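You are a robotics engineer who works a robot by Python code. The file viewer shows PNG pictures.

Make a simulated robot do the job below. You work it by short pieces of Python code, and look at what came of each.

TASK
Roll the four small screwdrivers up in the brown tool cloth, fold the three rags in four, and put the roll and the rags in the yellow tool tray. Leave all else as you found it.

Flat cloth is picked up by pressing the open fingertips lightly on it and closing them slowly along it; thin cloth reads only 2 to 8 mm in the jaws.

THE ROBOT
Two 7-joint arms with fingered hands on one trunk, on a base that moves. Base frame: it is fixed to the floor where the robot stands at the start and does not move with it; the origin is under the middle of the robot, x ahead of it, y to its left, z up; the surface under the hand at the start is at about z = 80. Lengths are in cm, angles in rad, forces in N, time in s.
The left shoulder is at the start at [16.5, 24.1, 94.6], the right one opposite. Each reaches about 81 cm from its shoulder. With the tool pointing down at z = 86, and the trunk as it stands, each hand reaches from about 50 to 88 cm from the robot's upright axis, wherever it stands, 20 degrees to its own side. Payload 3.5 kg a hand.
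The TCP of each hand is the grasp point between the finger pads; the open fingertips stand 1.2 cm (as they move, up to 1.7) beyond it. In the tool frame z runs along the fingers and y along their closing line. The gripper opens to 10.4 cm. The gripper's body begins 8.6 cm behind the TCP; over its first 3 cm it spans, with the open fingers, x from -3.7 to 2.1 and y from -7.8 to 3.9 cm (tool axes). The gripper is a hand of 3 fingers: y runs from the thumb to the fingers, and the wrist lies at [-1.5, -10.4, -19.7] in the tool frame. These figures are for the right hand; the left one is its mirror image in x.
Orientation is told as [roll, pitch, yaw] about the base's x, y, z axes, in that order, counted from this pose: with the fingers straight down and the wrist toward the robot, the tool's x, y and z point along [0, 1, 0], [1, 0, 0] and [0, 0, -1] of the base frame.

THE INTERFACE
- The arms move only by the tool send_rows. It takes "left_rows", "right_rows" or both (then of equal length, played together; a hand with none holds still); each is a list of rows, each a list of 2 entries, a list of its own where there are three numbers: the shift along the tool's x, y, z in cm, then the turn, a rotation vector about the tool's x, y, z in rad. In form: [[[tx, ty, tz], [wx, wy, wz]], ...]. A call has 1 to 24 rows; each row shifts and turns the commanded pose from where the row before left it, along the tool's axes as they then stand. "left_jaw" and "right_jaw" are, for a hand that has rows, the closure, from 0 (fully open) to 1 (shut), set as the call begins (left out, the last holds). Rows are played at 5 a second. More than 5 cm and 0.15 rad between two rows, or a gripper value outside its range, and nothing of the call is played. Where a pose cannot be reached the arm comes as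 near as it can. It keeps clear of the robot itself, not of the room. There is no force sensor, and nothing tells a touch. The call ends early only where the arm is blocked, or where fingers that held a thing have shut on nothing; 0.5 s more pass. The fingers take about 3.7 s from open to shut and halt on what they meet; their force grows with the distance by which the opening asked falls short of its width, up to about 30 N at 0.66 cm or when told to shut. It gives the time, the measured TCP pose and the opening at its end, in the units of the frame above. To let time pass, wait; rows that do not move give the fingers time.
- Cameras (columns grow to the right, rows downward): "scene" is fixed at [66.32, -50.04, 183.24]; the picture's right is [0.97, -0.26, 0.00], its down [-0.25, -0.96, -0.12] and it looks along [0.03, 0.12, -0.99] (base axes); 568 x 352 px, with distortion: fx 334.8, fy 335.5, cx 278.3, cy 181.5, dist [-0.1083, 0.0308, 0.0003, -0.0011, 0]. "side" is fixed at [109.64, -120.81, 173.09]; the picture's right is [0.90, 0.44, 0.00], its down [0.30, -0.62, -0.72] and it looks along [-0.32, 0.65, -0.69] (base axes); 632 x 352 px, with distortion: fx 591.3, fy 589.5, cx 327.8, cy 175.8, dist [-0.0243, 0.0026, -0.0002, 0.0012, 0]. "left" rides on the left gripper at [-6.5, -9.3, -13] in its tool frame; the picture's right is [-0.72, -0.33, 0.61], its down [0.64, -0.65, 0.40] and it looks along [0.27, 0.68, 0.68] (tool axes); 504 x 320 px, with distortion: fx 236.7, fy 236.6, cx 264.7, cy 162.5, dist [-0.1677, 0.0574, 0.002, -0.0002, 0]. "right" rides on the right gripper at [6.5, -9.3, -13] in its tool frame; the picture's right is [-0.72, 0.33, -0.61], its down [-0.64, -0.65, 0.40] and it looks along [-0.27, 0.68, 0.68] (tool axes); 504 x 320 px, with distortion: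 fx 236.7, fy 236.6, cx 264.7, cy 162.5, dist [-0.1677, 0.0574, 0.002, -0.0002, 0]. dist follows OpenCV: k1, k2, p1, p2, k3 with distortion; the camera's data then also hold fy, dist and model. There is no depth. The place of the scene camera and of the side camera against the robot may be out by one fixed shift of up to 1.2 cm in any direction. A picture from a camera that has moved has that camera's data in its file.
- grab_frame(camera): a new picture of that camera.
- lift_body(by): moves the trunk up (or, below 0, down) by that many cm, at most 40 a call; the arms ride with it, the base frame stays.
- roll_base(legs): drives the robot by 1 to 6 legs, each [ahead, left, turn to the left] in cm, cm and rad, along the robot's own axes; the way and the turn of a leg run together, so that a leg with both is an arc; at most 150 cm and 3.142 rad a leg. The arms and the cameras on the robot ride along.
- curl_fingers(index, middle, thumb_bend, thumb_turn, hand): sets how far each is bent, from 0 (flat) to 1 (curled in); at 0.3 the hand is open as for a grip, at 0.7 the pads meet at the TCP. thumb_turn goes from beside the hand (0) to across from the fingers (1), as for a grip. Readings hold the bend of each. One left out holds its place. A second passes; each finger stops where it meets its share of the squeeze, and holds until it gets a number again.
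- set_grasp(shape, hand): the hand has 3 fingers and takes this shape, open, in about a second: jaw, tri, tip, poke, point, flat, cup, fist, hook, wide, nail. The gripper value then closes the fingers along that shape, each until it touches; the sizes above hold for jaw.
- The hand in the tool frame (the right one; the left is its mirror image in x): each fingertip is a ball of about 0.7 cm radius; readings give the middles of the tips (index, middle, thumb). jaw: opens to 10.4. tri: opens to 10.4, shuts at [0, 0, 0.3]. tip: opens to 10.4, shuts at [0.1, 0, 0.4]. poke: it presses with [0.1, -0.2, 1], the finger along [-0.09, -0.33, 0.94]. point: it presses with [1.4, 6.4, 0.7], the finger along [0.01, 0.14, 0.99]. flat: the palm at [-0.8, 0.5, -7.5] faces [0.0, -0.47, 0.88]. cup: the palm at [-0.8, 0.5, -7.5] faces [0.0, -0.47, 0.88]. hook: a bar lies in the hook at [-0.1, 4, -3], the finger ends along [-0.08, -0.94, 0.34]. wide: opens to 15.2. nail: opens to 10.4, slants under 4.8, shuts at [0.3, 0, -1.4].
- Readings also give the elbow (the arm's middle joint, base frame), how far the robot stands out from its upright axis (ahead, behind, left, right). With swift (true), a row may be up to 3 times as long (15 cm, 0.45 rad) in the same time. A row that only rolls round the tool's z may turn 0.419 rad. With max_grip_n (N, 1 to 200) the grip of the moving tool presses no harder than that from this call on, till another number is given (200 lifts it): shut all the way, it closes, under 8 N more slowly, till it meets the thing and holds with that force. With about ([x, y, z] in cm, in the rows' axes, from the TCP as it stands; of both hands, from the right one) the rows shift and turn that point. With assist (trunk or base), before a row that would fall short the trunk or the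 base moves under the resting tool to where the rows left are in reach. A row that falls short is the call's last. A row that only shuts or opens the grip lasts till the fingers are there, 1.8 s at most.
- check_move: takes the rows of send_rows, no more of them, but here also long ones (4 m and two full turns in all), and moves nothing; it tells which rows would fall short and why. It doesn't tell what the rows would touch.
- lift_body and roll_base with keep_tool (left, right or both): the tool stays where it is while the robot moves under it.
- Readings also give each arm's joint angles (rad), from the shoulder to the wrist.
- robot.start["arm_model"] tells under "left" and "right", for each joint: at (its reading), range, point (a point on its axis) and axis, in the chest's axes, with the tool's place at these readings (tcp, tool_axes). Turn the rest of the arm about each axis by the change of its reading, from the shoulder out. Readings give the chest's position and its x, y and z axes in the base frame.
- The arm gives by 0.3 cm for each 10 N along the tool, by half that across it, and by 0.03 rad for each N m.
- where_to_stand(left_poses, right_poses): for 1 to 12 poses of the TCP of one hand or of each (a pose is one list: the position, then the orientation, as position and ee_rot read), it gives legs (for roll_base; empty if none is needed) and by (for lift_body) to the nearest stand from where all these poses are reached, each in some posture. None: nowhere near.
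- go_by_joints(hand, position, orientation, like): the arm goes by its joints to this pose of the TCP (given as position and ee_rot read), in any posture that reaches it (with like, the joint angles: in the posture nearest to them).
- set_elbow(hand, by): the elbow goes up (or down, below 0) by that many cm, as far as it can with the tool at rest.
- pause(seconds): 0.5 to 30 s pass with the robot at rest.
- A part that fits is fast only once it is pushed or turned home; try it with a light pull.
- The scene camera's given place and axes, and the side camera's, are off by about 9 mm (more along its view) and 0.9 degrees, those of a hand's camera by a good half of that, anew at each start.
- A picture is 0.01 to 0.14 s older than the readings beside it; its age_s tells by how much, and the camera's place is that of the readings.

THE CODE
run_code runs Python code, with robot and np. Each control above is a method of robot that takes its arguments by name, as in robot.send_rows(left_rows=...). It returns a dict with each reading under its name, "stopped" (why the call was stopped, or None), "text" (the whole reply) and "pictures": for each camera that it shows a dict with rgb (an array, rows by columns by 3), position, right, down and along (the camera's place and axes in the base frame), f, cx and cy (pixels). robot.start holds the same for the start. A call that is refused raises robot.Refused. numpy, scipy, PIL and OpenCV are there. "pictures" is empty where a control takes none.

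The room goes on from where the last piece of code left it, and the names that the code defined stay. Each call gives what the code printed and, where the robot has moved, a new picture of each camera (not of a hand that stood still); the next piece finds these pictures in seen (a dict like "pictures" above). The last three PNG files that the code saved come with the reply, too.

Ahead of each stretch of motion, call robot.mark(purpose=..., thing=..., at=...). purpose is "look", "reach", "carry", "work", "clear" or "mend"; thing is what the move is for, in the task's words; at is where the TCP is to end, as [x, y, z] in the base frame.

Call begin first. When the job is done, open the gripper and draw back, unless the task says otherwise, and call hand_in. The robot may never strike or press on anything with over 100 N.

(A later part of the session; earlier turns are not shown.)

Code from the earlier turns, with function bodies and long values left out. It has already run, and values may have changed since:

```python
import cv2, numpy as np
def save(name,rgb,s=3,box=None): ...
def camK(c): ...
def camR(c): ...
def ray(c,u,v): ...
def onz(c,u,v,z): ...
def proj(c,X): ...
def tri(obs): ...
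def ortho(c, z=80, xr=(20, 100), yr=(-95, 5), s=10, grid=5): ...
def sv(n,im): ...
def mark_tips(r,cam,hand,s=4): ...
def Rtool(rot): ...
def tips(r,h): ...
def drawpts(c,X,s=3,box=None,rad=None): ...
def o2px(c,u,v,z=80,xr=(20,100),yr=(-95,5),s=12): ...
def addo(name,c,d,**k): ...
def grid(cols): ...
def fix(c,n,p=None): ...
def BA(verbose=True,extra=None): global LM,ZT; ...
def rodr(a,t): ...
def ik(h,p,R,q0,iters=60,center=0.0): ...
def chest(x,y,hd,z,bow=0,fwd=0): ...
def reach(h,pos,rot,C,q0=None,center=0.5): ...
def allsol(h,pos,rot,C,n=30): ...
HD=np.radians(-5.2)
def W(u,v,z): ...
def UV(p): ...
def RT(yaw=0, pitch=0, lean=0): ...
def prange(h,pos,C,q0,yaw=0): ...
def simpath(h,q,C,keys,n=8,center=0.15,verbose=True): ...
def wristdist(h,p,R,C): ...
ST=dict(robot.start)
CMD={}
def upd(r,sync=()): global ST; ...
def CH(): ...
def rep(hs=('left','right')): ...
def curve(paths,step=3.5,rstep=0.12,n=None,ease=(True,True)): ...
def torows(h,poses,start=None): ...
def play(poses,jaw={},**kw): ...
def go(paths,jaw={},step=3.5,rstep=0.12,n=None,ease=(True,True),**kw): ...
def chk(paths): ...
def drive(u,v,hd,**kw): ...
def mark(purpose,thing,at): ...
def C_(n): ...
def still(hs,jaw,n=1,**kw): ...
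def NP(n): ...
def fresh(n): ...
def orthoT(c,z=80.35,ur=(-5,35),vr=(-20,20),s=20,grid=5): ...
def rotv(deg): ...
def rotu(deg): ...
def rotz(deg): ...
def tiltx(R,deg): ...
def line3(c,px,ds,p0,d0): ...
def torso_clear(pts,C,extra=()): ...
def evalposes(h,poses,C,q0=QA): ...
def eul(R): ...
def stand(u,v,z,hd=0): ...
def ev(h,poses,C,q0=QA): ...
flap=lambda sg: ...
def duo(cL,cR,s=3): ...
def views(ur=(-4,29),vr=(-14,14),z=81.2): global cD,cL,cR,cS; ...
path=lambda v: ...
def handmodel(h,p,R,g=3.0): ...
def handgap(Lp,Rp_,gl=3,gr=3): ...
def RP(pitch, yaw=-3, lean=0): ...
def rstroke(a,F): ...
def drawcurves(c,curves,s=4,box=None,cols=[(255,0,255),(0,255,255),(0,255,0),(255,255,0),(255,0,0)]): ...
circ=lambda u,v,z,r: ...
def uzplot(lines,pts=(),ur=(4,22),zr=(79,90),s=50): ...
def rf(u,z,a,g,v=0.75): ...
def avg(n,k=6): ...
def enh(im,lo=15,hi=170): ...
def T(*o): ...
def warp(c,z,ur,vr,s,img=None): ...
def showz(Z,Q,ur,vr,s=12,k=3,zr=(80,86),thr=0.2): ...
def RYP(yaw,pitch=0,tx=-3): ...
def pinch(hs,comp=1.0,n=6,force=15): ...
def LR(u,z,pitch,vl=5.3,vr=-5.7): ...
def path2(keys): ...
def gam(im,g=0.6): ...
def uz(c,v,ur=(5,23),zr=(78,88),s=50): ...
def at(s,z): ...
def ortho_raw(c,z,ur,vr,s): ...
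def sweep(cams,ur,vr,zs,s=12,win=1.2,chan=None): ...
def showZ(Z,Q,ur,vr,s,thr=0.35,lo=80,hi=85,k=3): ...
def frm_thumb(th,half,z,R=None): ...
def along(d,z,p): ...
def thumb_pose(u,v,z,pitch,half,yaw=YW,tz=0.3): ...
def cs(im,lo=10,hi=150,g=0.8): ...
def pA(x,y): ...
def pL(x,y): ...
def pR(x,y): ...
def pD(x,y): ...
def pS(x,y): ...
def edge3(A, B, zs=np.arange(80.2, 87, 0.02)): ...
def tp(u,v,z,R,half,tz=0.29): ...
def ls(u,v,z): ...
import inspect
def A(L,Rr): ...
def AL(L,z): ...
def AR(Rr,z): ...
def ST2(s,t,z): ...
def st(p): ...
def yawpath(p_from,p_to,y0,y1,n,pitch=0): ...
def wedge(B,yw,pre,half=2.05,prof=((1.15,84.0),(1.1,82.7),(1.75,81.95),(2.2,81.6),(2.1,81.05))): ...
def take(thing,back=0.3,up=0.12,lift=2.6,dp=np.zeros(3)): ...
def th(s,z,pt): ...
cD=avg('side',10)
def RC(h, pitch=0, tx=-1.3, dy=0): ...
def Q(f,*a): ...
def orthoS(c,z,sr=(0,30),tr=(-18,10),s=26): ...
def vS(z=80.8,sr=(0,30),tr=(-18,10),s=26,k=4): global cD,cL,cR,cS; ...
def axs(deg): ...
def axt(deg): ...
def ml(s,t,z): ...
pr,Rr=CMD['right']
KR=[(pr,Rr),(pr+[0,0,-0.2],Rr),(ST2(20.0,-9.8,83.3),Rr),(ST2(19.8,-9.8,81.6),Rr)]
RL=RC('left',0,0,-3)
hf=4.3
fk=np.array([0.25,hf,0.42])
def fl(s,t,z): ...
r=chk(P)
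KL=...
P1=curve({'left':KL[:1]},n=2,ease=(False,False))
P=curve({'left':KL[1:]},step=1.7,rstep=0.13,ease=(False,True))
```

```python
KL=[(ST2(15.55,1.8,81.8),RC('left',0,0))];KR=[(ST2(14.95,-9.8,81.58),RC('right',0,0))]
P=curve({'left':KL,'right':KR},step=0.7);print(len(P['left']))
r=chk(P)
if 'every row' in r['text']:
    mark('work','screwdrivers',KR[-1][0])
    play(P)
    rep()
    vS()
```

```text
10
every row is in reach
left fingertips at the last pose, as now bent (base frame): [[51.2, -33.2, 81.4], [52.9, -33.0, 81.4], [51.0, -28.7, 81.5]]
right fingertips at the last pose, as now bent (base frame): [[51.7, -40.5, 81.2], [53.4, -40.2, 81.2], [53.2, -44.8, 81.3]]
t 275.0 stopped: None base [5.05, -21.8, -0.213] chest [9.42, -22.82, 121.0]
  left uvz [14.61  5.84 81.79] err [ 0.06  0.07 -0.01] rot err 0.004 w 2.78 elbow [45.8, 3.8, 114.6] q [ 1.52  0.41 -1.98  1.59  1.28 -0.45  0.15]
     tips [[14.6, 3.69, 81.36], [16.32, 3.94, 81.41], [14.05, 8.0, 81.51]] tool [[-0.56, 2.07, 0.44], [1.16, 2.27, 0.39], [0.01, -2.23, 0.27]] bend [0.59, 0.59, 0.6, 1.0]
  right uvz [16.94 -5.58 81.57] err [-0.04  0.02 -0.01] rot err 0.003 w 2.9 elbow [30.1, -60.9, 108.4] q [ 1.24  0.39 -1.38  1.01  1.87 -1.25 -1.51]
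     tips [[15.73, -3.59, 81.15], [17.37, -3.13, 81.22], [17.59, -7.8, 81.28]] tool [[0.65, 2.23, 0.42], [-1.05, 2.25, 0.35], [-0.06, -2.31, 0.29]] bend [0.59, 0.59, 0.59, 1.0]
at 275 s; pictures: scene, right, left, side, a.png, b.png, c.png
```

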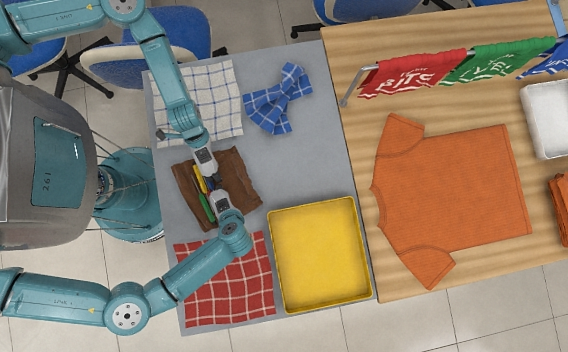

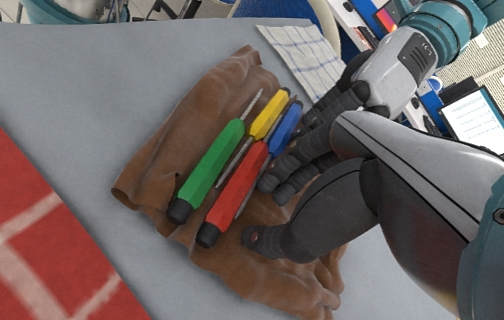

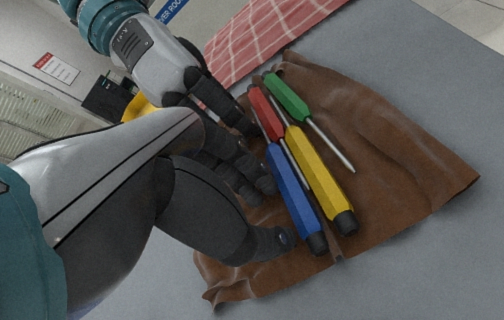

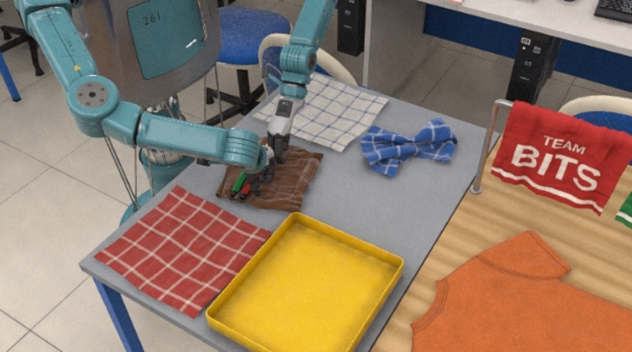

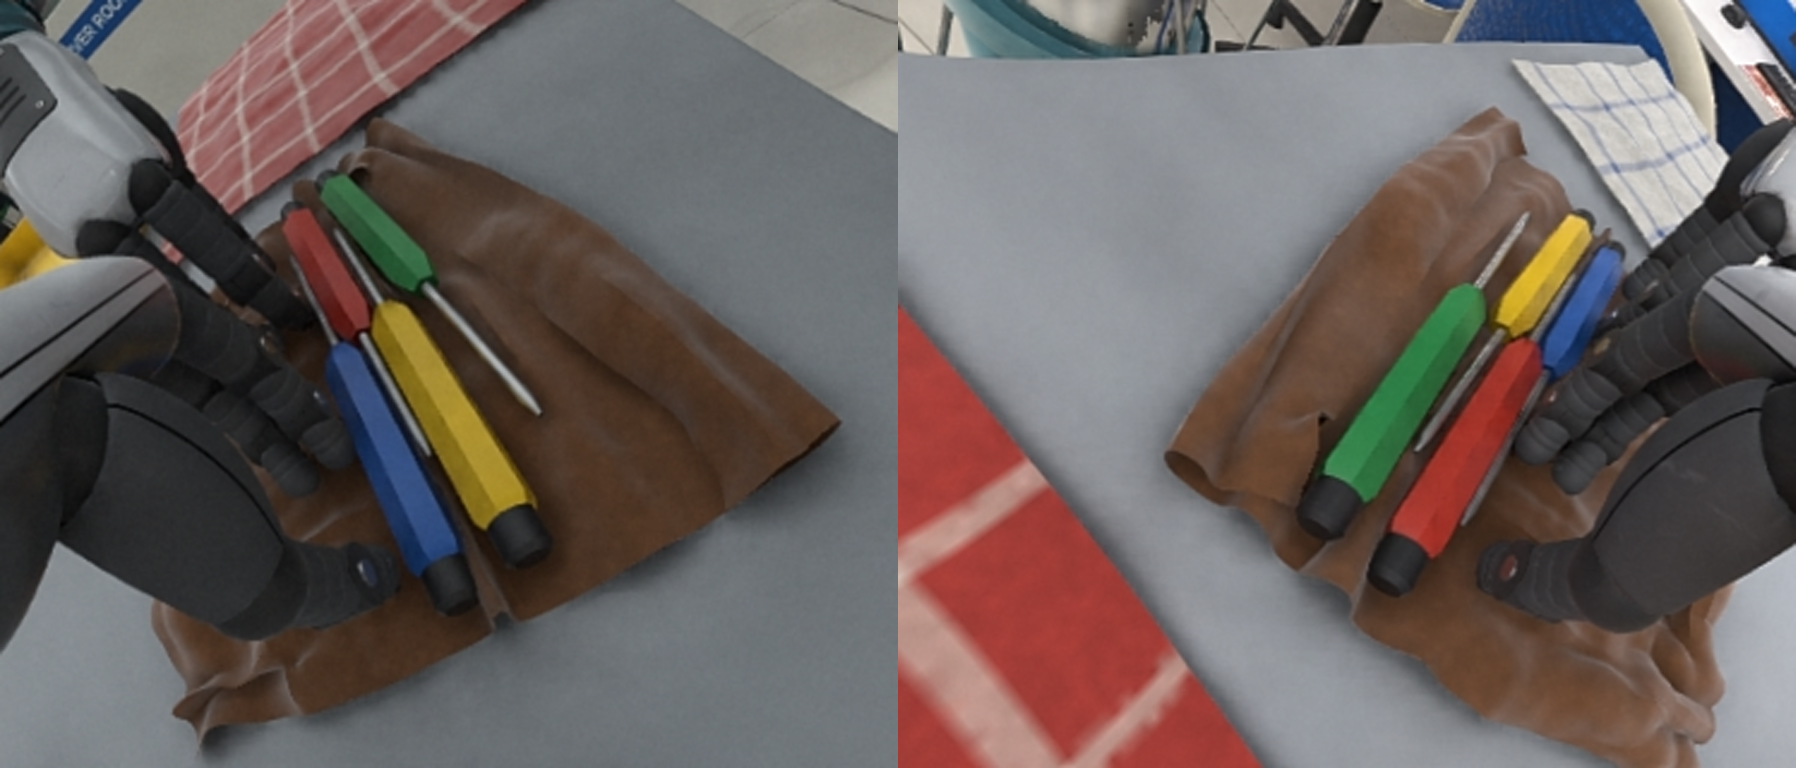

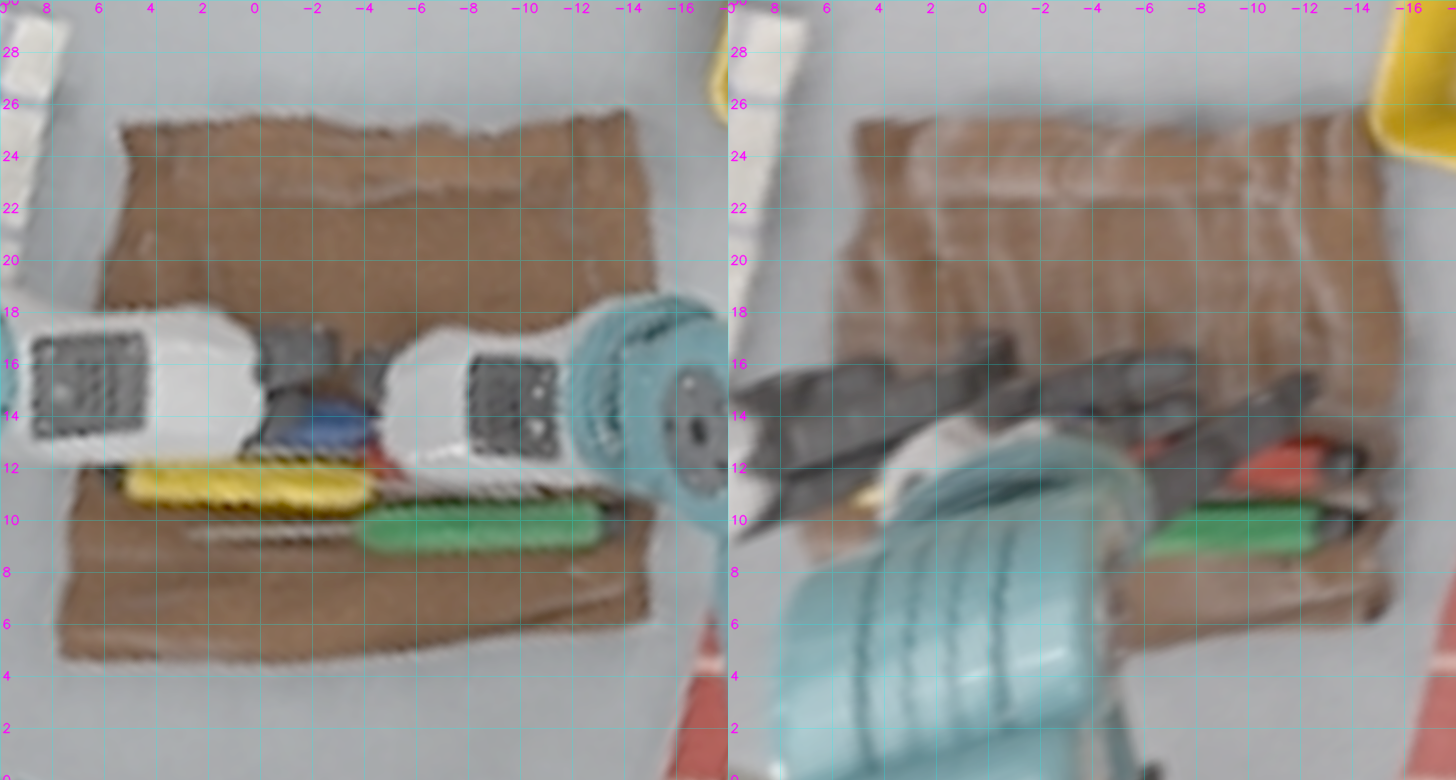

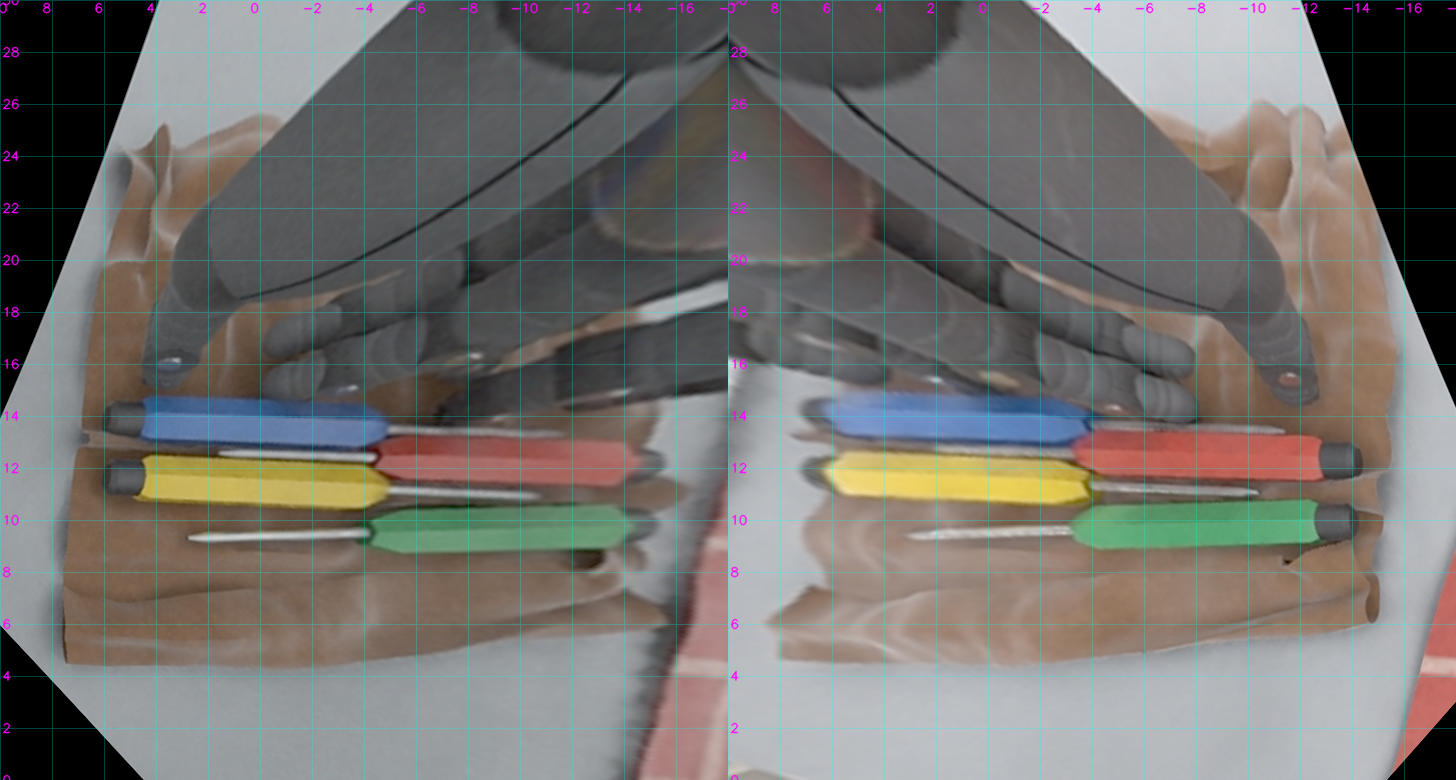

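```python
def two(s,z,pitch=0,tl=1.8,tr=-9.6,ds=0.6,dz=0):
    return {'left':(ST2(s,tl,z),RC('left',pitch)),'right':(ST2(s+ds,tr,z+dz),RC('right',pitch))}
def mk(ks): return {h:[k[h] for k in ks] for h in ('left','right')}
def chain(*segs):
    CM=dict(CMD);out=None
    for paths,kw in segs:
        P=curve(paths,**kw)
        for h in P: CMD[h]=P[h][-1]
        out=P if out is None else {h:out[h]+P[h] for h in P}
    CMD.update(CM);return out
P=chain((mk([two(15.6,84.2,ds=-0.5),two(9,84.8),two(6.4,83.4),two(6.3,81.56)]),dict(step=2.2)),(mk([two(0.8,81.5)]),dict(step=0.9)))
print(len(P['left']));r=chk(P)
if 'every row' in r['text']:
    mark('work','brown tool cloth',P['right'][-1][0])
    play(P)
    rep()
    vS(sr=(-3,27))
```

```text
18
every row is in reach
left fingertips at the last pose, as now bent (base frame): [[36.6, -35.7, 81.1], [38.3, -35.5, 81.1], [36.5, -31.3, 81.1]]
right fingertips at the last pose, as now bent (base frame): [[38.3, -42.6, 81.1], [40.0, -42.3, 81.1], [39.8, -46.9, 81.1]]
t 279.1 stopped: None base [5.05, -21.8, -0.213] chest [9.41, -22.82, 121.01]
  left uvz [ 0.39  1.98 81.46] err [ 0.09  0.03 -0.04] rot err 0.006 w 2.78 elbow [43.9, 3.3, 108.5] q [ 1.29  0.38 -1.86  2.    0.57 -0.81  0.77]
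     tips [[0.39, -0.17, 81.06], [2.1, 0.08, 81.12], [-0.17, 4.14, 81.14]] tool [[-0.56, 2.07, 0.44], [1.16, 2.27, 0.39], [0.01, -2.23, 0.27]] bend [0.59, 0.59, 0.6, 1.0]
  right uvz [ 3.81 -8.87 81.46] err [-0.02  0.04 -0.04] rot err 0.004 w 2.9 elbow [20.71, -70.7, 108.9] q [ 1.12  0.83 -1.46  1.72  1.8  -1.04 -1.29]
     tips [[2.61, -6.87, 81.09], [4.25, -6.42, 81.16], [4.46, -11.08, 81.12]] tool [[0.65, 2.23, 0.42], [-1.05, 2.25, 0.35], [-0.06, -2.31, 0.29]] bend [0.59, 0.59, 0.59, 1.0]
at 279 s; pictures: scene, right, left, side, a.png, b.png, c.png
```

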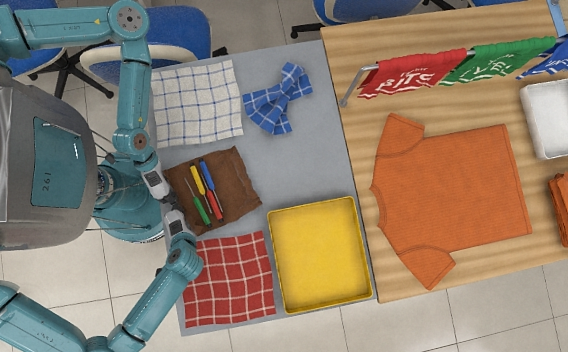

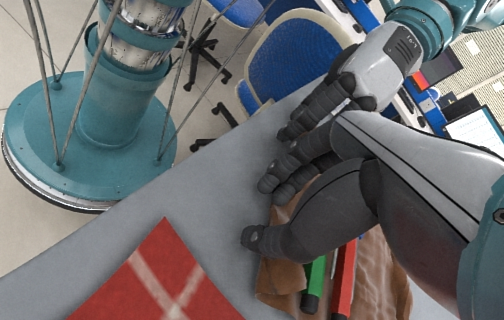

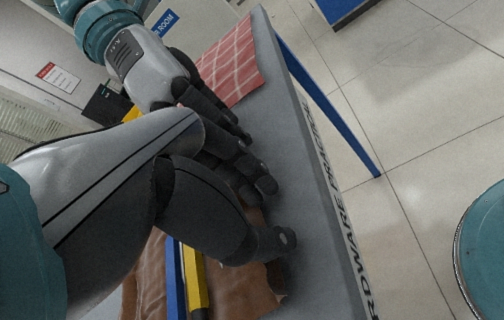

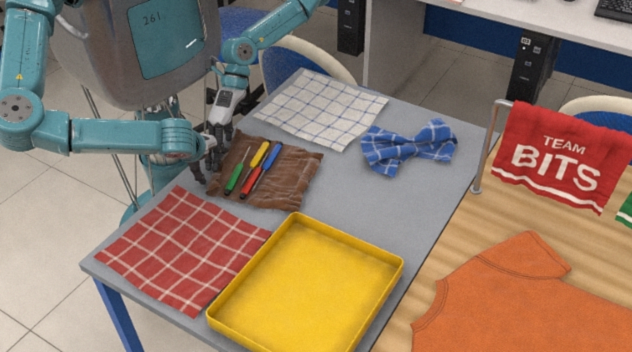

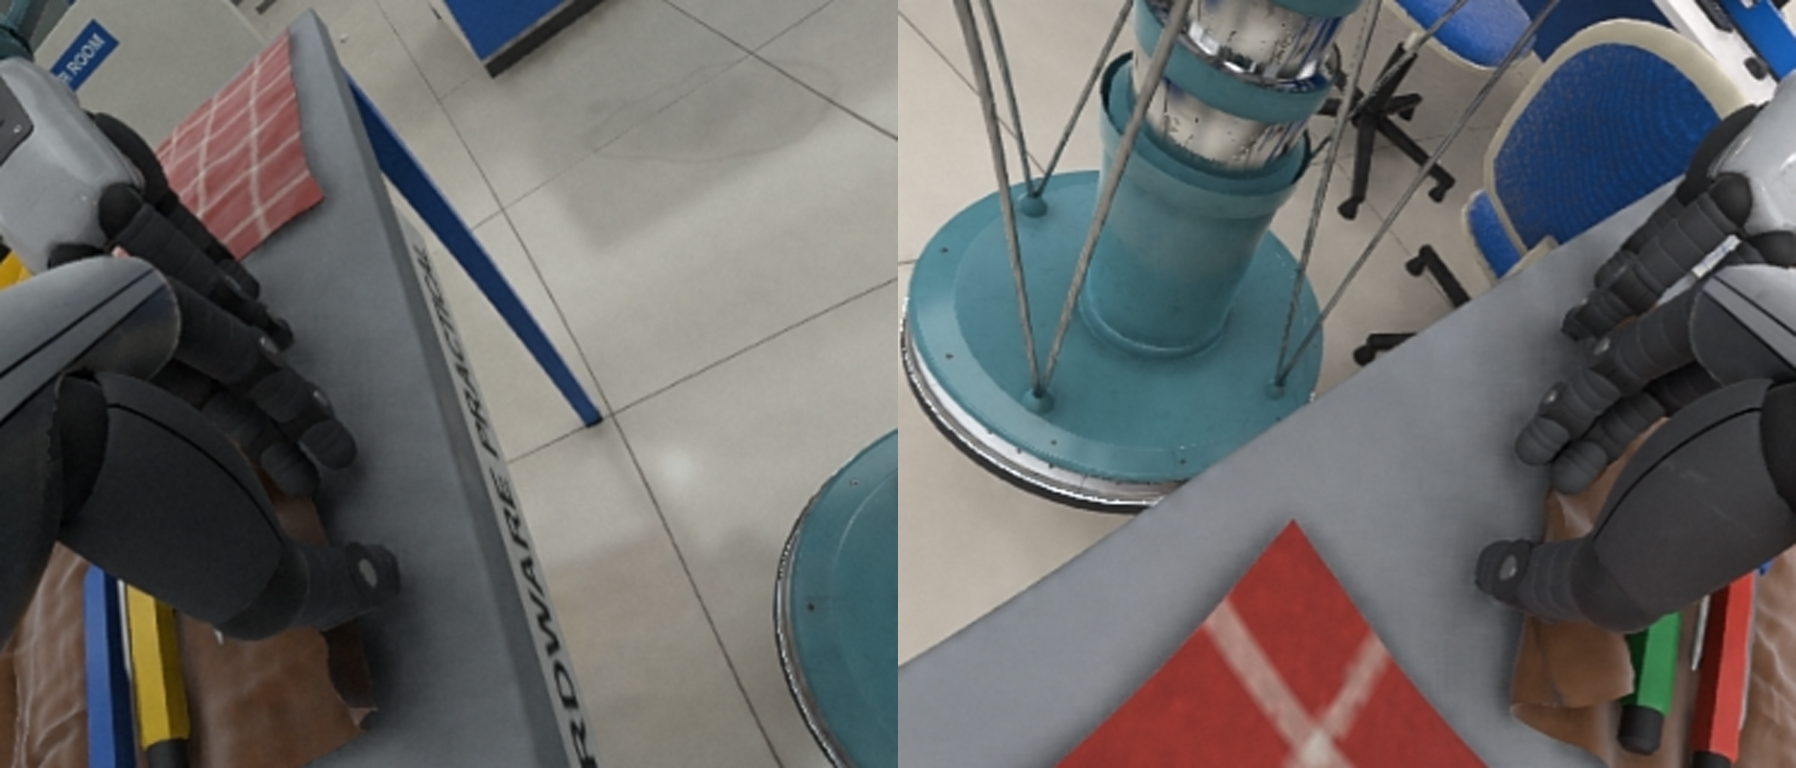

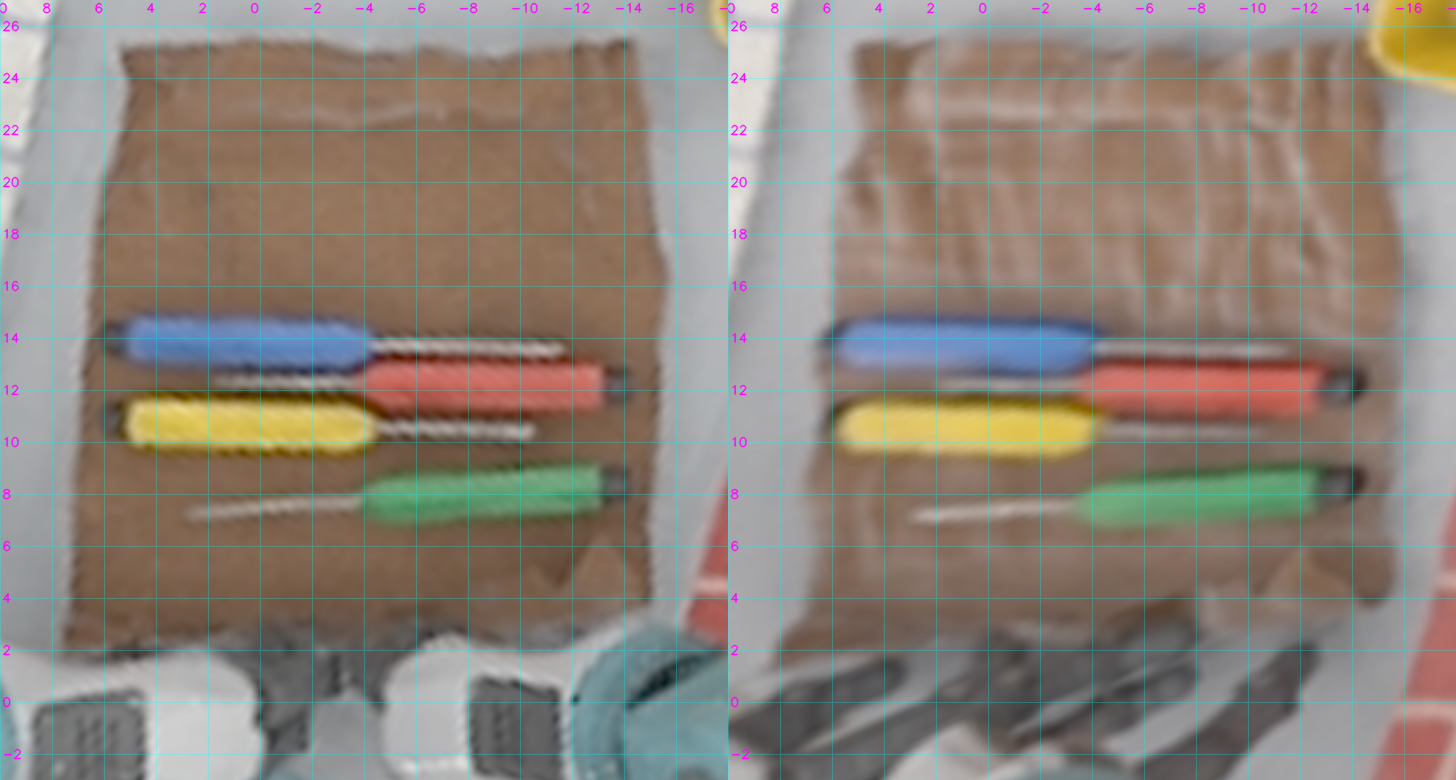

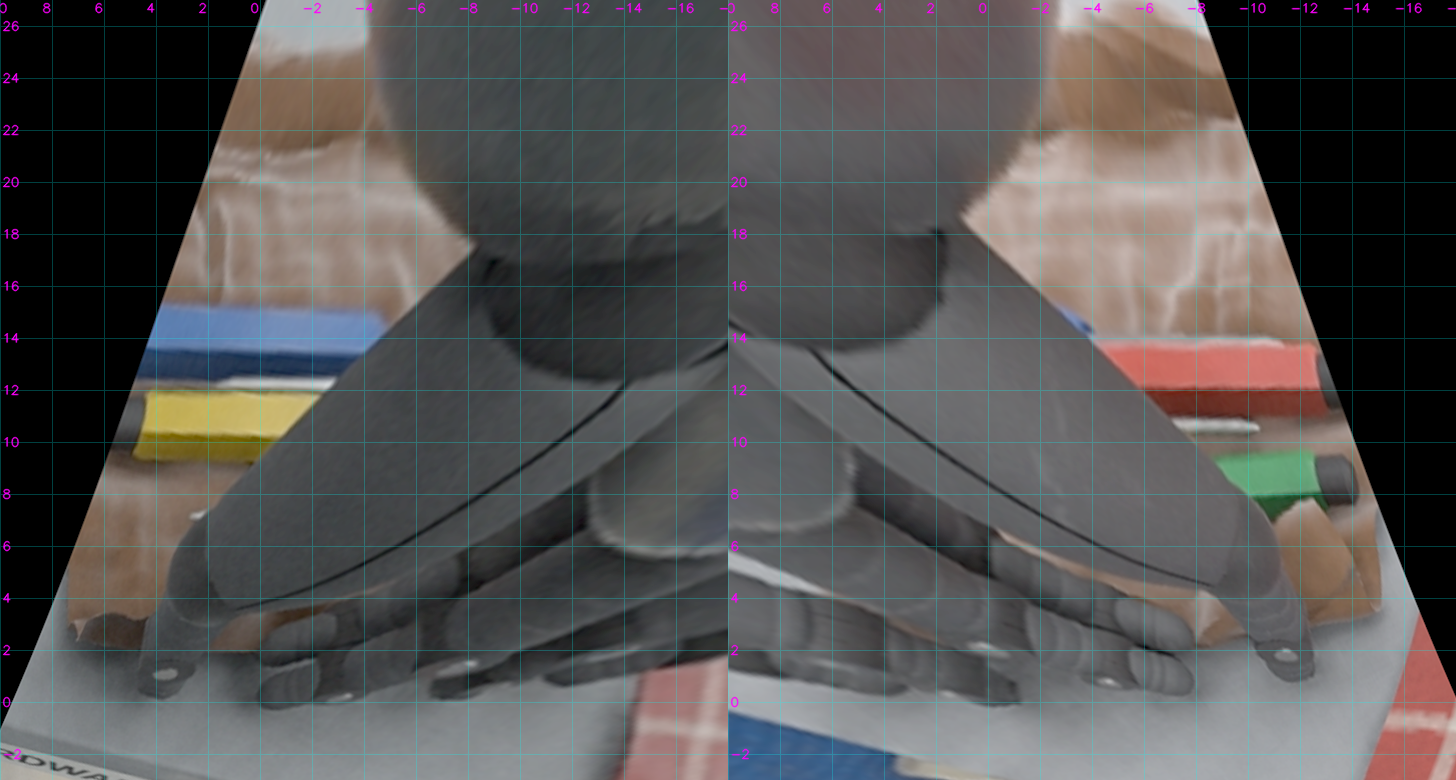

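```python
P=curve(mk([two(0.6,83.0),two(2.2,85.5,-8)]),step=1.8)
r=chk(P)
if 'every row' in r['text']:
    mark('reach','brown tool cloth',P['right'][-1][0])
    play(P,{'left':0.70,'right':0.70})
    rep()
    vS(sr=(-3,27))
    save('b.png',cs(cD['rgb'],20,190,0.8),10,(190,115,335,215))
```

```text
every row is in reach
left fingertips at the last pose, as now bent (base frame): [[38.1, -35.5, 85.0], [39.7, -35.3, 85.3], [37.9, -31.0, 85.1]]
right fingertips at the last pose, as now bent (base frame): [[39.7, -42.4, 85.0], [41.4, -42.1, 85.3], [41.2, -46.7, 85.1]]
t 280.5 stopped: None base [5.05, -21.8, -0.213] chest [9.42, -22.83, 121.01]
  left uvz [ 1.78  2.35 85.51] err [0.13 0.03 0.01] rot err 0.008 w 2.96 elbow [44.7, 2.9, 110.4] q [ 1.36  0.38 -1.83  2.11  0.53 -0.99  0.8 ]
     tips [[1.9, 0.15, 85.01], [3.48, 0.45, 85.31], [1.25, 4.51, 85.19]] tool [[-0.54, 2.14, 0.48], [1.09, 2.27, 0.41], [0.01, -2.23, 0.27]] bend [0.58, 0.58, 0.59, 1.0]
  right uvz [ 5.09 -8.55 85.49] err [-0.1   0.   -0.01] rot err 0.006 w 3.13 elbow [19.4, -72.0, 110.4] q [ 1.15  0.91 -1.4   1.86  1.75 -0.99 -1.25]
     tips [[3.98, -6.55, 85.11], [5.64, -5.98, 85.31], [5.72, -10.81, 85.17]] tool [[0.6, 2.21, 0.34], [-1.16, 2.34, 0.38], [0.01, -2.35, 0.28]] bend [0.58, 0.58, 0.58, 1.0]
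at 281 s; pictures: scene, right, left, side, a.png, c.png, b.png
```

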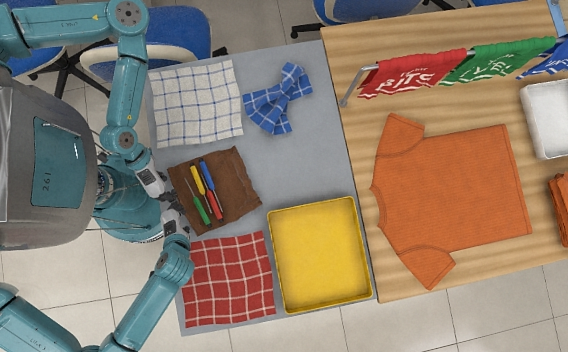

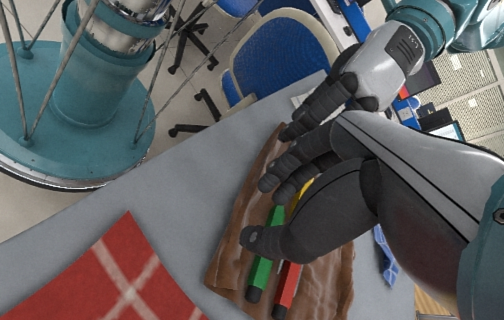

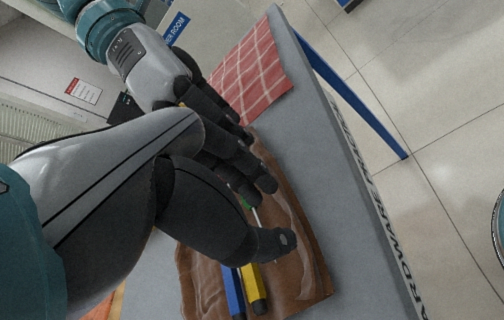

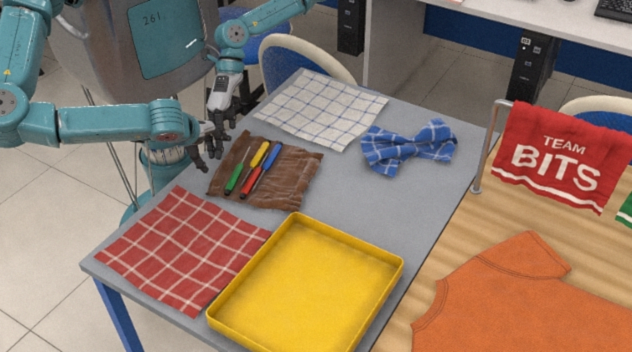

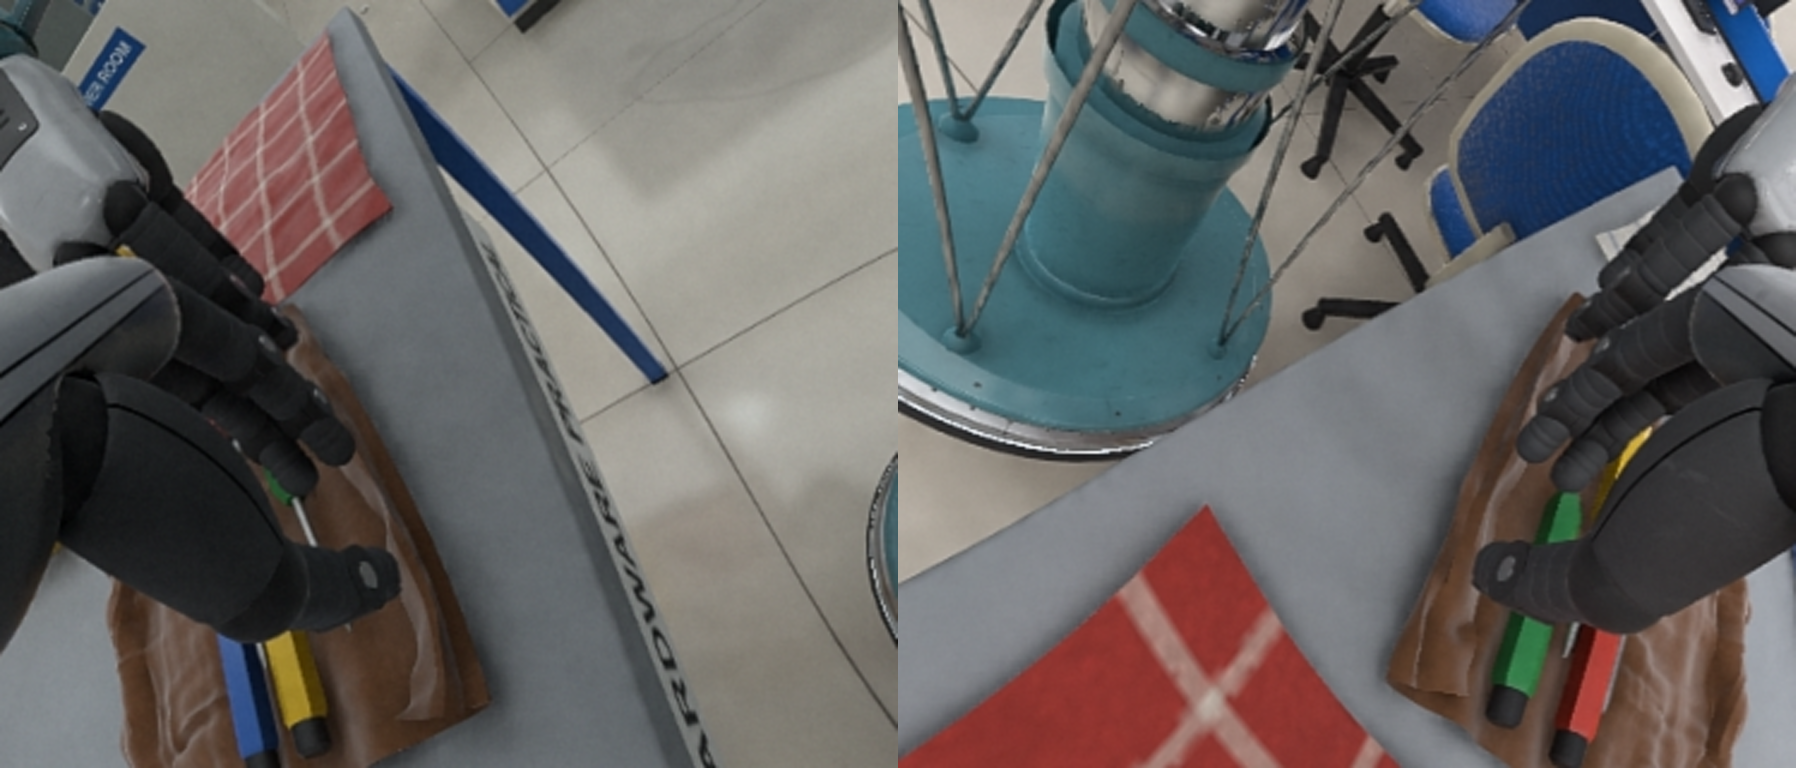

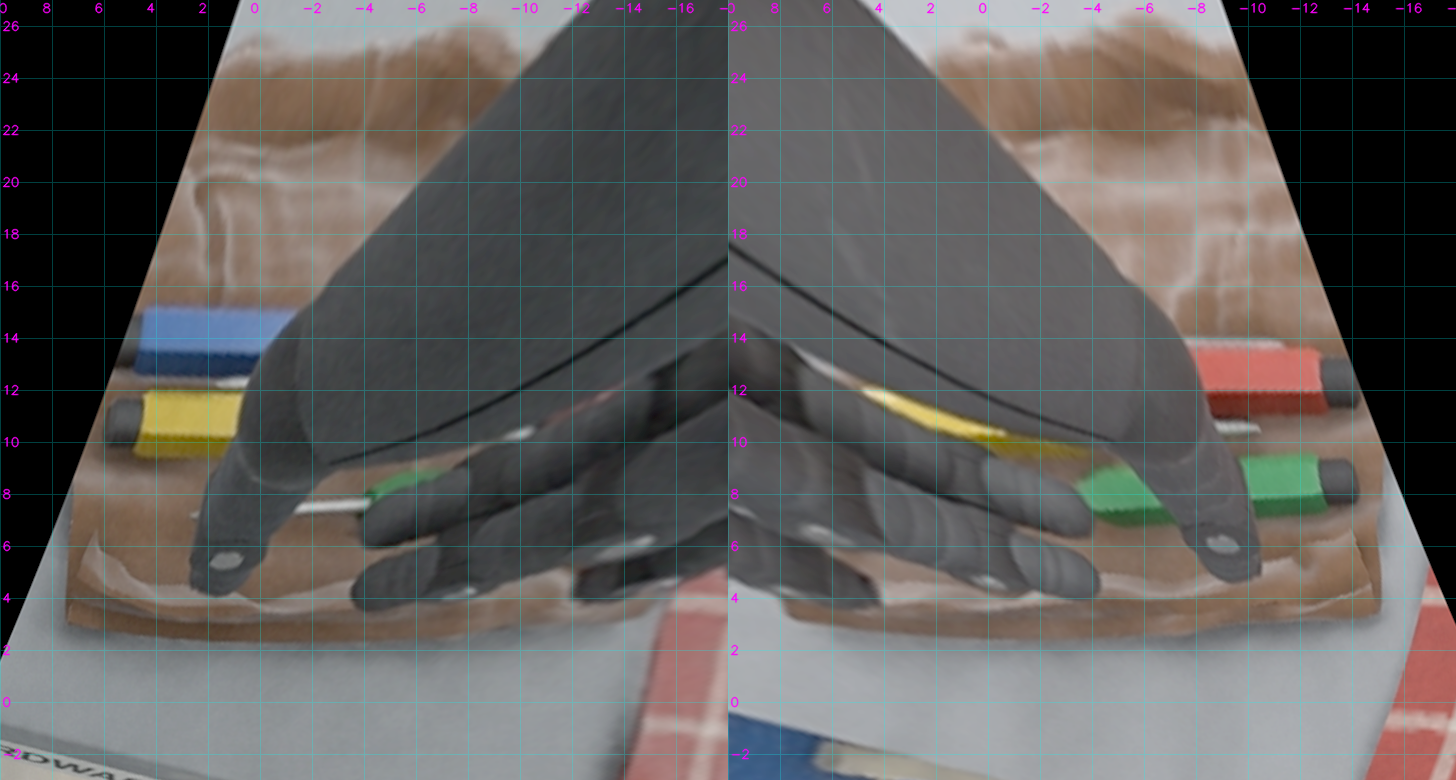

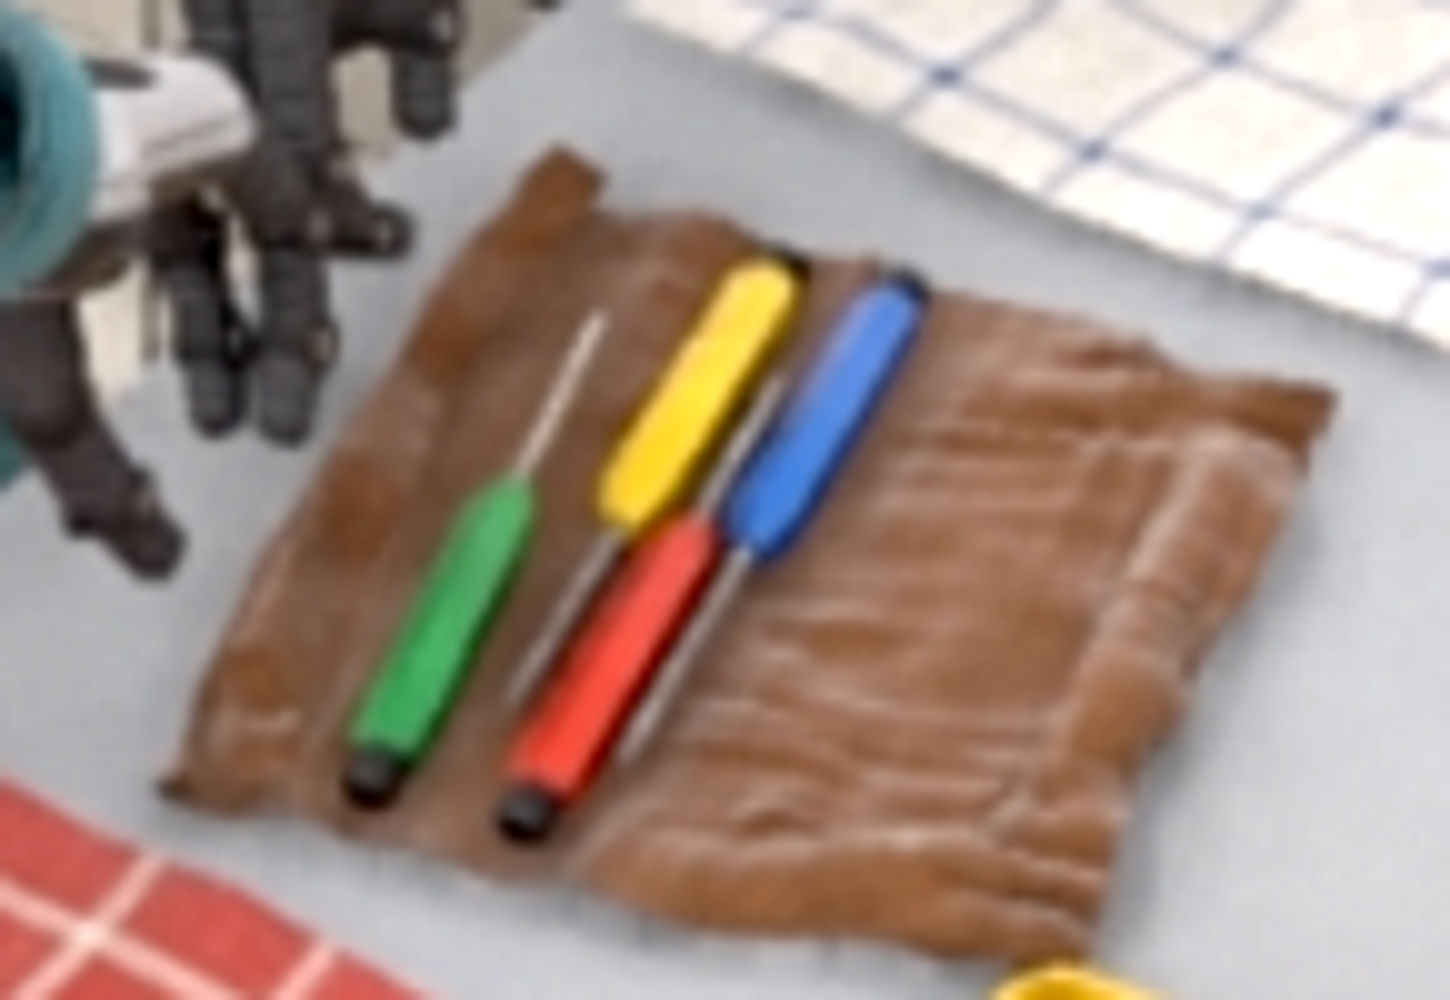

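```python
def two(s,z,pitch=0,tl=1.1,tr=-10.2,ds=0.0,dz=0):
    return {'left':(ST2(s,tl,z),RC('left',pitch)),'right':(ST2(s+ds,tr,z+dz),RC('right',pitch))}
P=curve(mk([two(12,86.5,-4),two(23.2,85,-4)]),step=3.5)
r=chk(P)
if 'every row' in r['text']:
    mark('reach','brown tool cloth',ST2(23.6,-10.2,81))
    play(P)
    rep()
    vS(sr=(0,30))
```

```text
right hand would fall short: row 9 (row 9: the arm is stretched; short by 0.7 cm and 0.0 rad; the last pose is in reach with the trunk moved by -10.0 cm; with assist the robot looks for a place from which the rows are in reach)
left fingertips at the last pose, as now bent (base frame): [[58.9, -32.7, 84.6], [60.6, -32.5, 84.7], [58.7, -28.1, 84.6]]
right fingertips at the last pose, as now bent (base frame): [[59.9, -39.4, 84.6], [61.6, -39.1, 84.7], [61.3, -43.8, 84.6]]
at 281 s; pictures: scene, side
```

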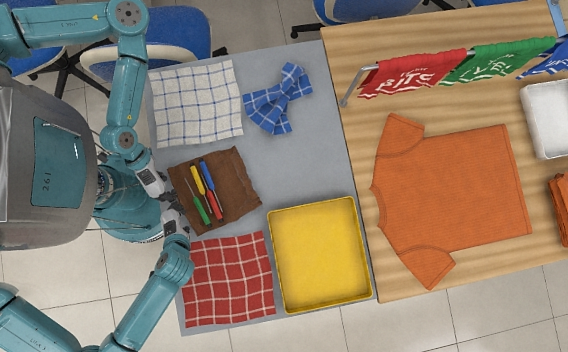

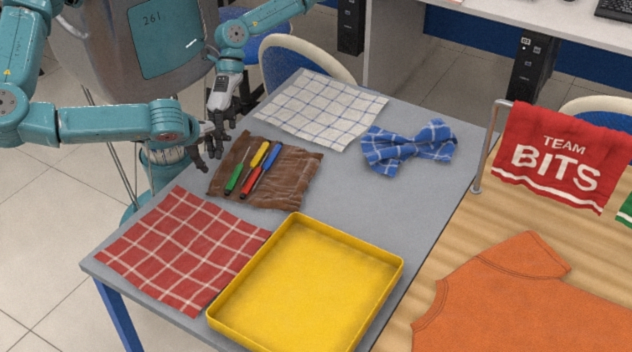

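```python
print(UV(np.array([5.05,-21.8,0])),np.degrees(-0.213-HD))
keys=[('pinch',two(23.6,81,0)),('drag',two(28.6,82,0)),('up',two(20,93,-25)),('top',two(12,97,-38)),('back',two(3,90,-38)),('lay',two(1,83,-38))]
qL=np.array(ST['left_joint angles']);qR=np.array(ST['right_joint angles'])
for (u,v,z,hd) in [(-32.4,10.8,121,-7),(-32.4,10.8,113,-7),(-32.4,10.8,108,-7),(-32.4,0,121,-7),(-32.4,0,116,-7),(-32.4,-6,121,0),(-32.4,-6,116,0),(-32.4,-10,116,8)]:
    C=stand(u,v,z,hd);out=[]
    for h,q in (('left',qL),('right',qR)):
        q_,err,mg,_=reach(h,*two(12,86)[h],C,q,0.15)
        _,res=simpath(h,q_,C,[(n,*k[h]) for n,k in keys],n=4,verbose=False);out.append(' '.join('%.1f/%.2f'%r for r in res))
    print((u,v,z,hd),'\n   L',out[0],'\n   R',out[1])
```

```text
[-32.36  10.81   0.  ] -7.004001036286534
Traceback (most recent call last):
  File "code149", line 7, in <module>
    q_,err,mg,_=reach(h,*two(12,86)[h],C,q,0.15)
                ~~~~~^^^^^^^^^^^^^^^^^^^^^^^^^^^
  File "code6", line 35, in reach
    q,err,mg,pts=ik(h,Rc.T@(np.array(pos)-c),Rc.T@R,q0,center=center)
                 ~~^^^^^^^^^^^^^^^^^^^^^^^^^^^^^^^^^^^^^^^^^^^^^^^^^^
  File "code6", line 19, in ik
    t,Rc,pts,axs=fk(h,q)
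                 ~~^^^^^
TypeError: 'numpy.ndarray' object is not callable
at 281 s; pictures: none, as the robot has not moved
```

```python
import linecache,ast
src=''.join(linecache.getlines('code6'))
if not src:
    src=inspect.getsource(inspect.getmodule(ik)) if inspect.getmodule(ik) else ''
lines,_=inspect.findsource(ik);src=''.join(lines)
for nd in ast.parse(src).body:
    if isinstance(nd,ast.FunctionDef) and nd.name=='fk':
        s_=ast.get_source_segment(src,nd);print(s_);exec(s_,globals())
keys=[('pinch',two(23.6,81,0)),('drag',two(28.6,82,0)),('up',two(20,93,-25)),('top',two(12,97,-38)),('back',two(3,90,-38)),('lay',two(1,83,-38))]
for (u,v,z,hd) in [(-32.4,10.8,121,-7),(-32.4,10.8,113,-7),(-32.4,10.8,108,-7),(-32.4,0,121,-7),(-32.4,0,116,-7),(-32.4,-6,121,0),(-32.4,-6,116,0),(-32.4,-10,116,8)]:
    C=stand(u,v,z,hd);out=[]
    for h,q in (('left',qL),('right',qR)):
        q_,err,mg,_=reach(h,*two(12,86)[h],C,q,0.15)
        _,res=simpath(h,q_,C,[(n,*k[h]) for n,k in keys],n=4,verbose=False);out.append(' '.join('%.1f/%.2f'%r for r in res))
    print((u,v,z,hd),'\n   L',out[0],'\n   R',out[1])
```

```text
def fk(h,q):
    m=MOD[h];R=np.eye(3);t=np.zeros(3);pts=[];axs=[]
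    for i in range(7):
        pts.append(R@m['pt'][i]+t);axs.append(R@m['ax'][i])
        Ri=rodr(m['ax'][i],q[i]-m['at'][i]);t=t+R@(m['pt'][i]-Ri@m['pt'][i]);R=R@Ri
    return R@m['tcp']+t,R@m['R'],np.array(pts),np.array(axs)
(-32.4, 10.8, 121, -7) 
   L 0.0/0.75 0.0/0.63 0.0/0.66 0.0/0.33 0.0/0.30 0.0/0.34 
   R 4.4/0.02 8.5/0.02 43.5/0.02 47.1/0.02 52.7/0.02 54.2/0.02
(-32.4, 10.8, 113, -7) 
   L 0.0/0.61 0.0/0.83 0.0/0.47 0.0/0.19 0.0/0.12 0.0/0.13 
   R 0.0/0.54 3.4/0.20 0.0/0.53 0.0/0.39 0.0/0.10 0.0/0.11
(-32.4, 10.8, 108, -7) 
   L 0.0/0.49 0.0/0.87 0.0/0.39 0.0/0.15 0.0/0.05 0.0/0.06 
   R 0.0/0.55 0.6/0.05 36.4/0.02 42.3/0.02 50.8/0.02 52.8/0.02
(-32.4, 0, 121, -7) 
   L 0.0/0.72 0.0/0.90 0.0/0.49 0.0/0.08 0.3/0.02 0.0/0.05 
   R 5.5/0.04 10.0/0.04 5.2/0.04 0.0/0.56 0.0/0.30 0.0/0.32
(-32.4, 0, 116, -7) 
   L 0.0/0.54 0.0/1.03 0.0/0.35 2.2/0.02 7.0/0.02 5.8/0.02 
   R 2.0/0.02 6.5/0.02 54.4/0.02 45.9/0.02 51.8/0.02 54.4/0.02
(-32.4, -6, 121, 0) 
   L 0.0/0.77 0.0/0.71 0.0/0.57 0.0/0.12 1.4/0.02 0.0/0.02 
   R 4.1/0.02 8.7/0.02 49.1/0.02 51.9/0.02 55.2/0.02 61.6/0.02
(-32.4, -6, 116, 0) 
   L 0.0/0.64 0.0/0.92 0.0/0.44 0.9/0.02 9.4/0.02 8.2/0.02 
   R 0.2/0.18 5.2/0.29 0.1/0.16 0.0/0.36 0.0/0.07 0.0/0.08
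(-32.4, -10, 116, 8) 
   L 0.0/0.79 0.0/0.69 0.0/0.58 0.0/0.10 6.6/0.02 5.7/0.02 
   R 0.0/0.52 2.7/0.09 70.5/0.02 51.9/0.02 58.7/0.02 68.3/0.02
at 281 s; pictures: none, as the robot has not moved
```

```python
def sq(u,z,pitch=0,vc=1.4,hw=5.65,hd=0):
    c,s=np.cos(np.radians(hd)),np.sin(np.radians(hd))
    return {'left':(W(u-s*hw,vc+c*hw,z),rotz(hd)@RYP(-90,pitch,-1.3)),'right':(W(u+s*hw,vc-c*hw,z),rotz(hd)@RYP(86,pitch,-1.3))}
pin={'left':(ST2(23.6,1.1,81),RC('left',0,-1.3,-5)),'right':(ST2(23.4,-10.2,81),RC('right',0,-1.3,-12))}
keys=[('pinch',pin),('drag',sq(28,82,-8)),('up',sq(21,92,-25)),('top',sq(13,96,-32)),('back',sq(5,90,-35)),('lay',sq(3.5,83,-35))]
for (u,v,z,hd) in [(-32.4,10.8,121,-7),(-32.4,10.8,117,-7),(-32.4,10.8,114,-7),(-32.4,10.8,110,-7)]:
    C=stand(u,v,z,hd);out=[]
    for h,q in (('left',qL),('right',qR)):
        q_,err,mg,_=reach(h,*sq(12,86)[h],C,q,0.15)
        _,res=simpath(h,q_,C,[(n,*k[h]) for n,k in keys],n=4,verbose=False);out.append(' '.join('%.1f/%.2f'%r for r in res))
    print((u,v,z,hd),'\n   L',out[0],'\n   R',out[1])
r=chk(curve(mk([sq(12,86)]+[k for n,k in keys]),n=22) if False else mk([sq(12,86)]+[k for n,k in keys]))
```

```text
(-32.4, 10.8, 121, -7) 
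   L 0.0/0.72 0.0/0.54 0.0/0.70 0.0/0.37 0.0/0.19 0.0/0.22 
   R 2.4/0.02 2.0/0.02 99.4/0.02 87.9/0.02 86.7/0.02 70.5/0.02
(-32.4, 10.8, 117, -7) 
   L 0.0/0.82 0.0/0.68 0.0/0.68 0.0/0.28 0.0/0.07 0.0/0.09 
   R 0.0/0.49 0.0/0.56 0.0/0.78 0.0/0.31 0.0/0.04 0.0/0.06
(-32.4, 10.8, 114, -7) 
   L 0.0/0.72 0.0/0.75 0.0/0.61 0.0/0.22 1.3/0.02 0.7/0.02 
   R 0.0/0.66 0.0/0.68 0.0/0.69 0.0/0.25 3.2/0.02 2.7/0.02
(-32.4, 10.8, 110, -7) 
   L 0.0/0.60 0.0/0.82 0.0/0.53 0.0/0.17 4.8/0.02 4.8/0.02 
   R 0.0/0.69 0.0/0.73 0.0/0.61 0.0/0.19 8.1/0.02 8.3/0.02
right hand would fall short: row 2, 3 (row 2: the arm is stretched; short by 1.2 cm and 0.017 rad; another posture of the arm reaches the last pose; with assist the robot looks for a place from which the rows are in reach)
left fingertips at the last pose, as now bent (base frame): [[40.0, -30.9, 82.3], [41.4, -31.1, 83.3], [40.9, -26.5, 82.7]]
right fingertips at the last pose, as now bent (base frame): [[39.4, -37.6, 82.4], [40.8, -37.9, 83.4], [39.2, -42.3, 82.6]]
at 281 s; pictures: scene, side
```

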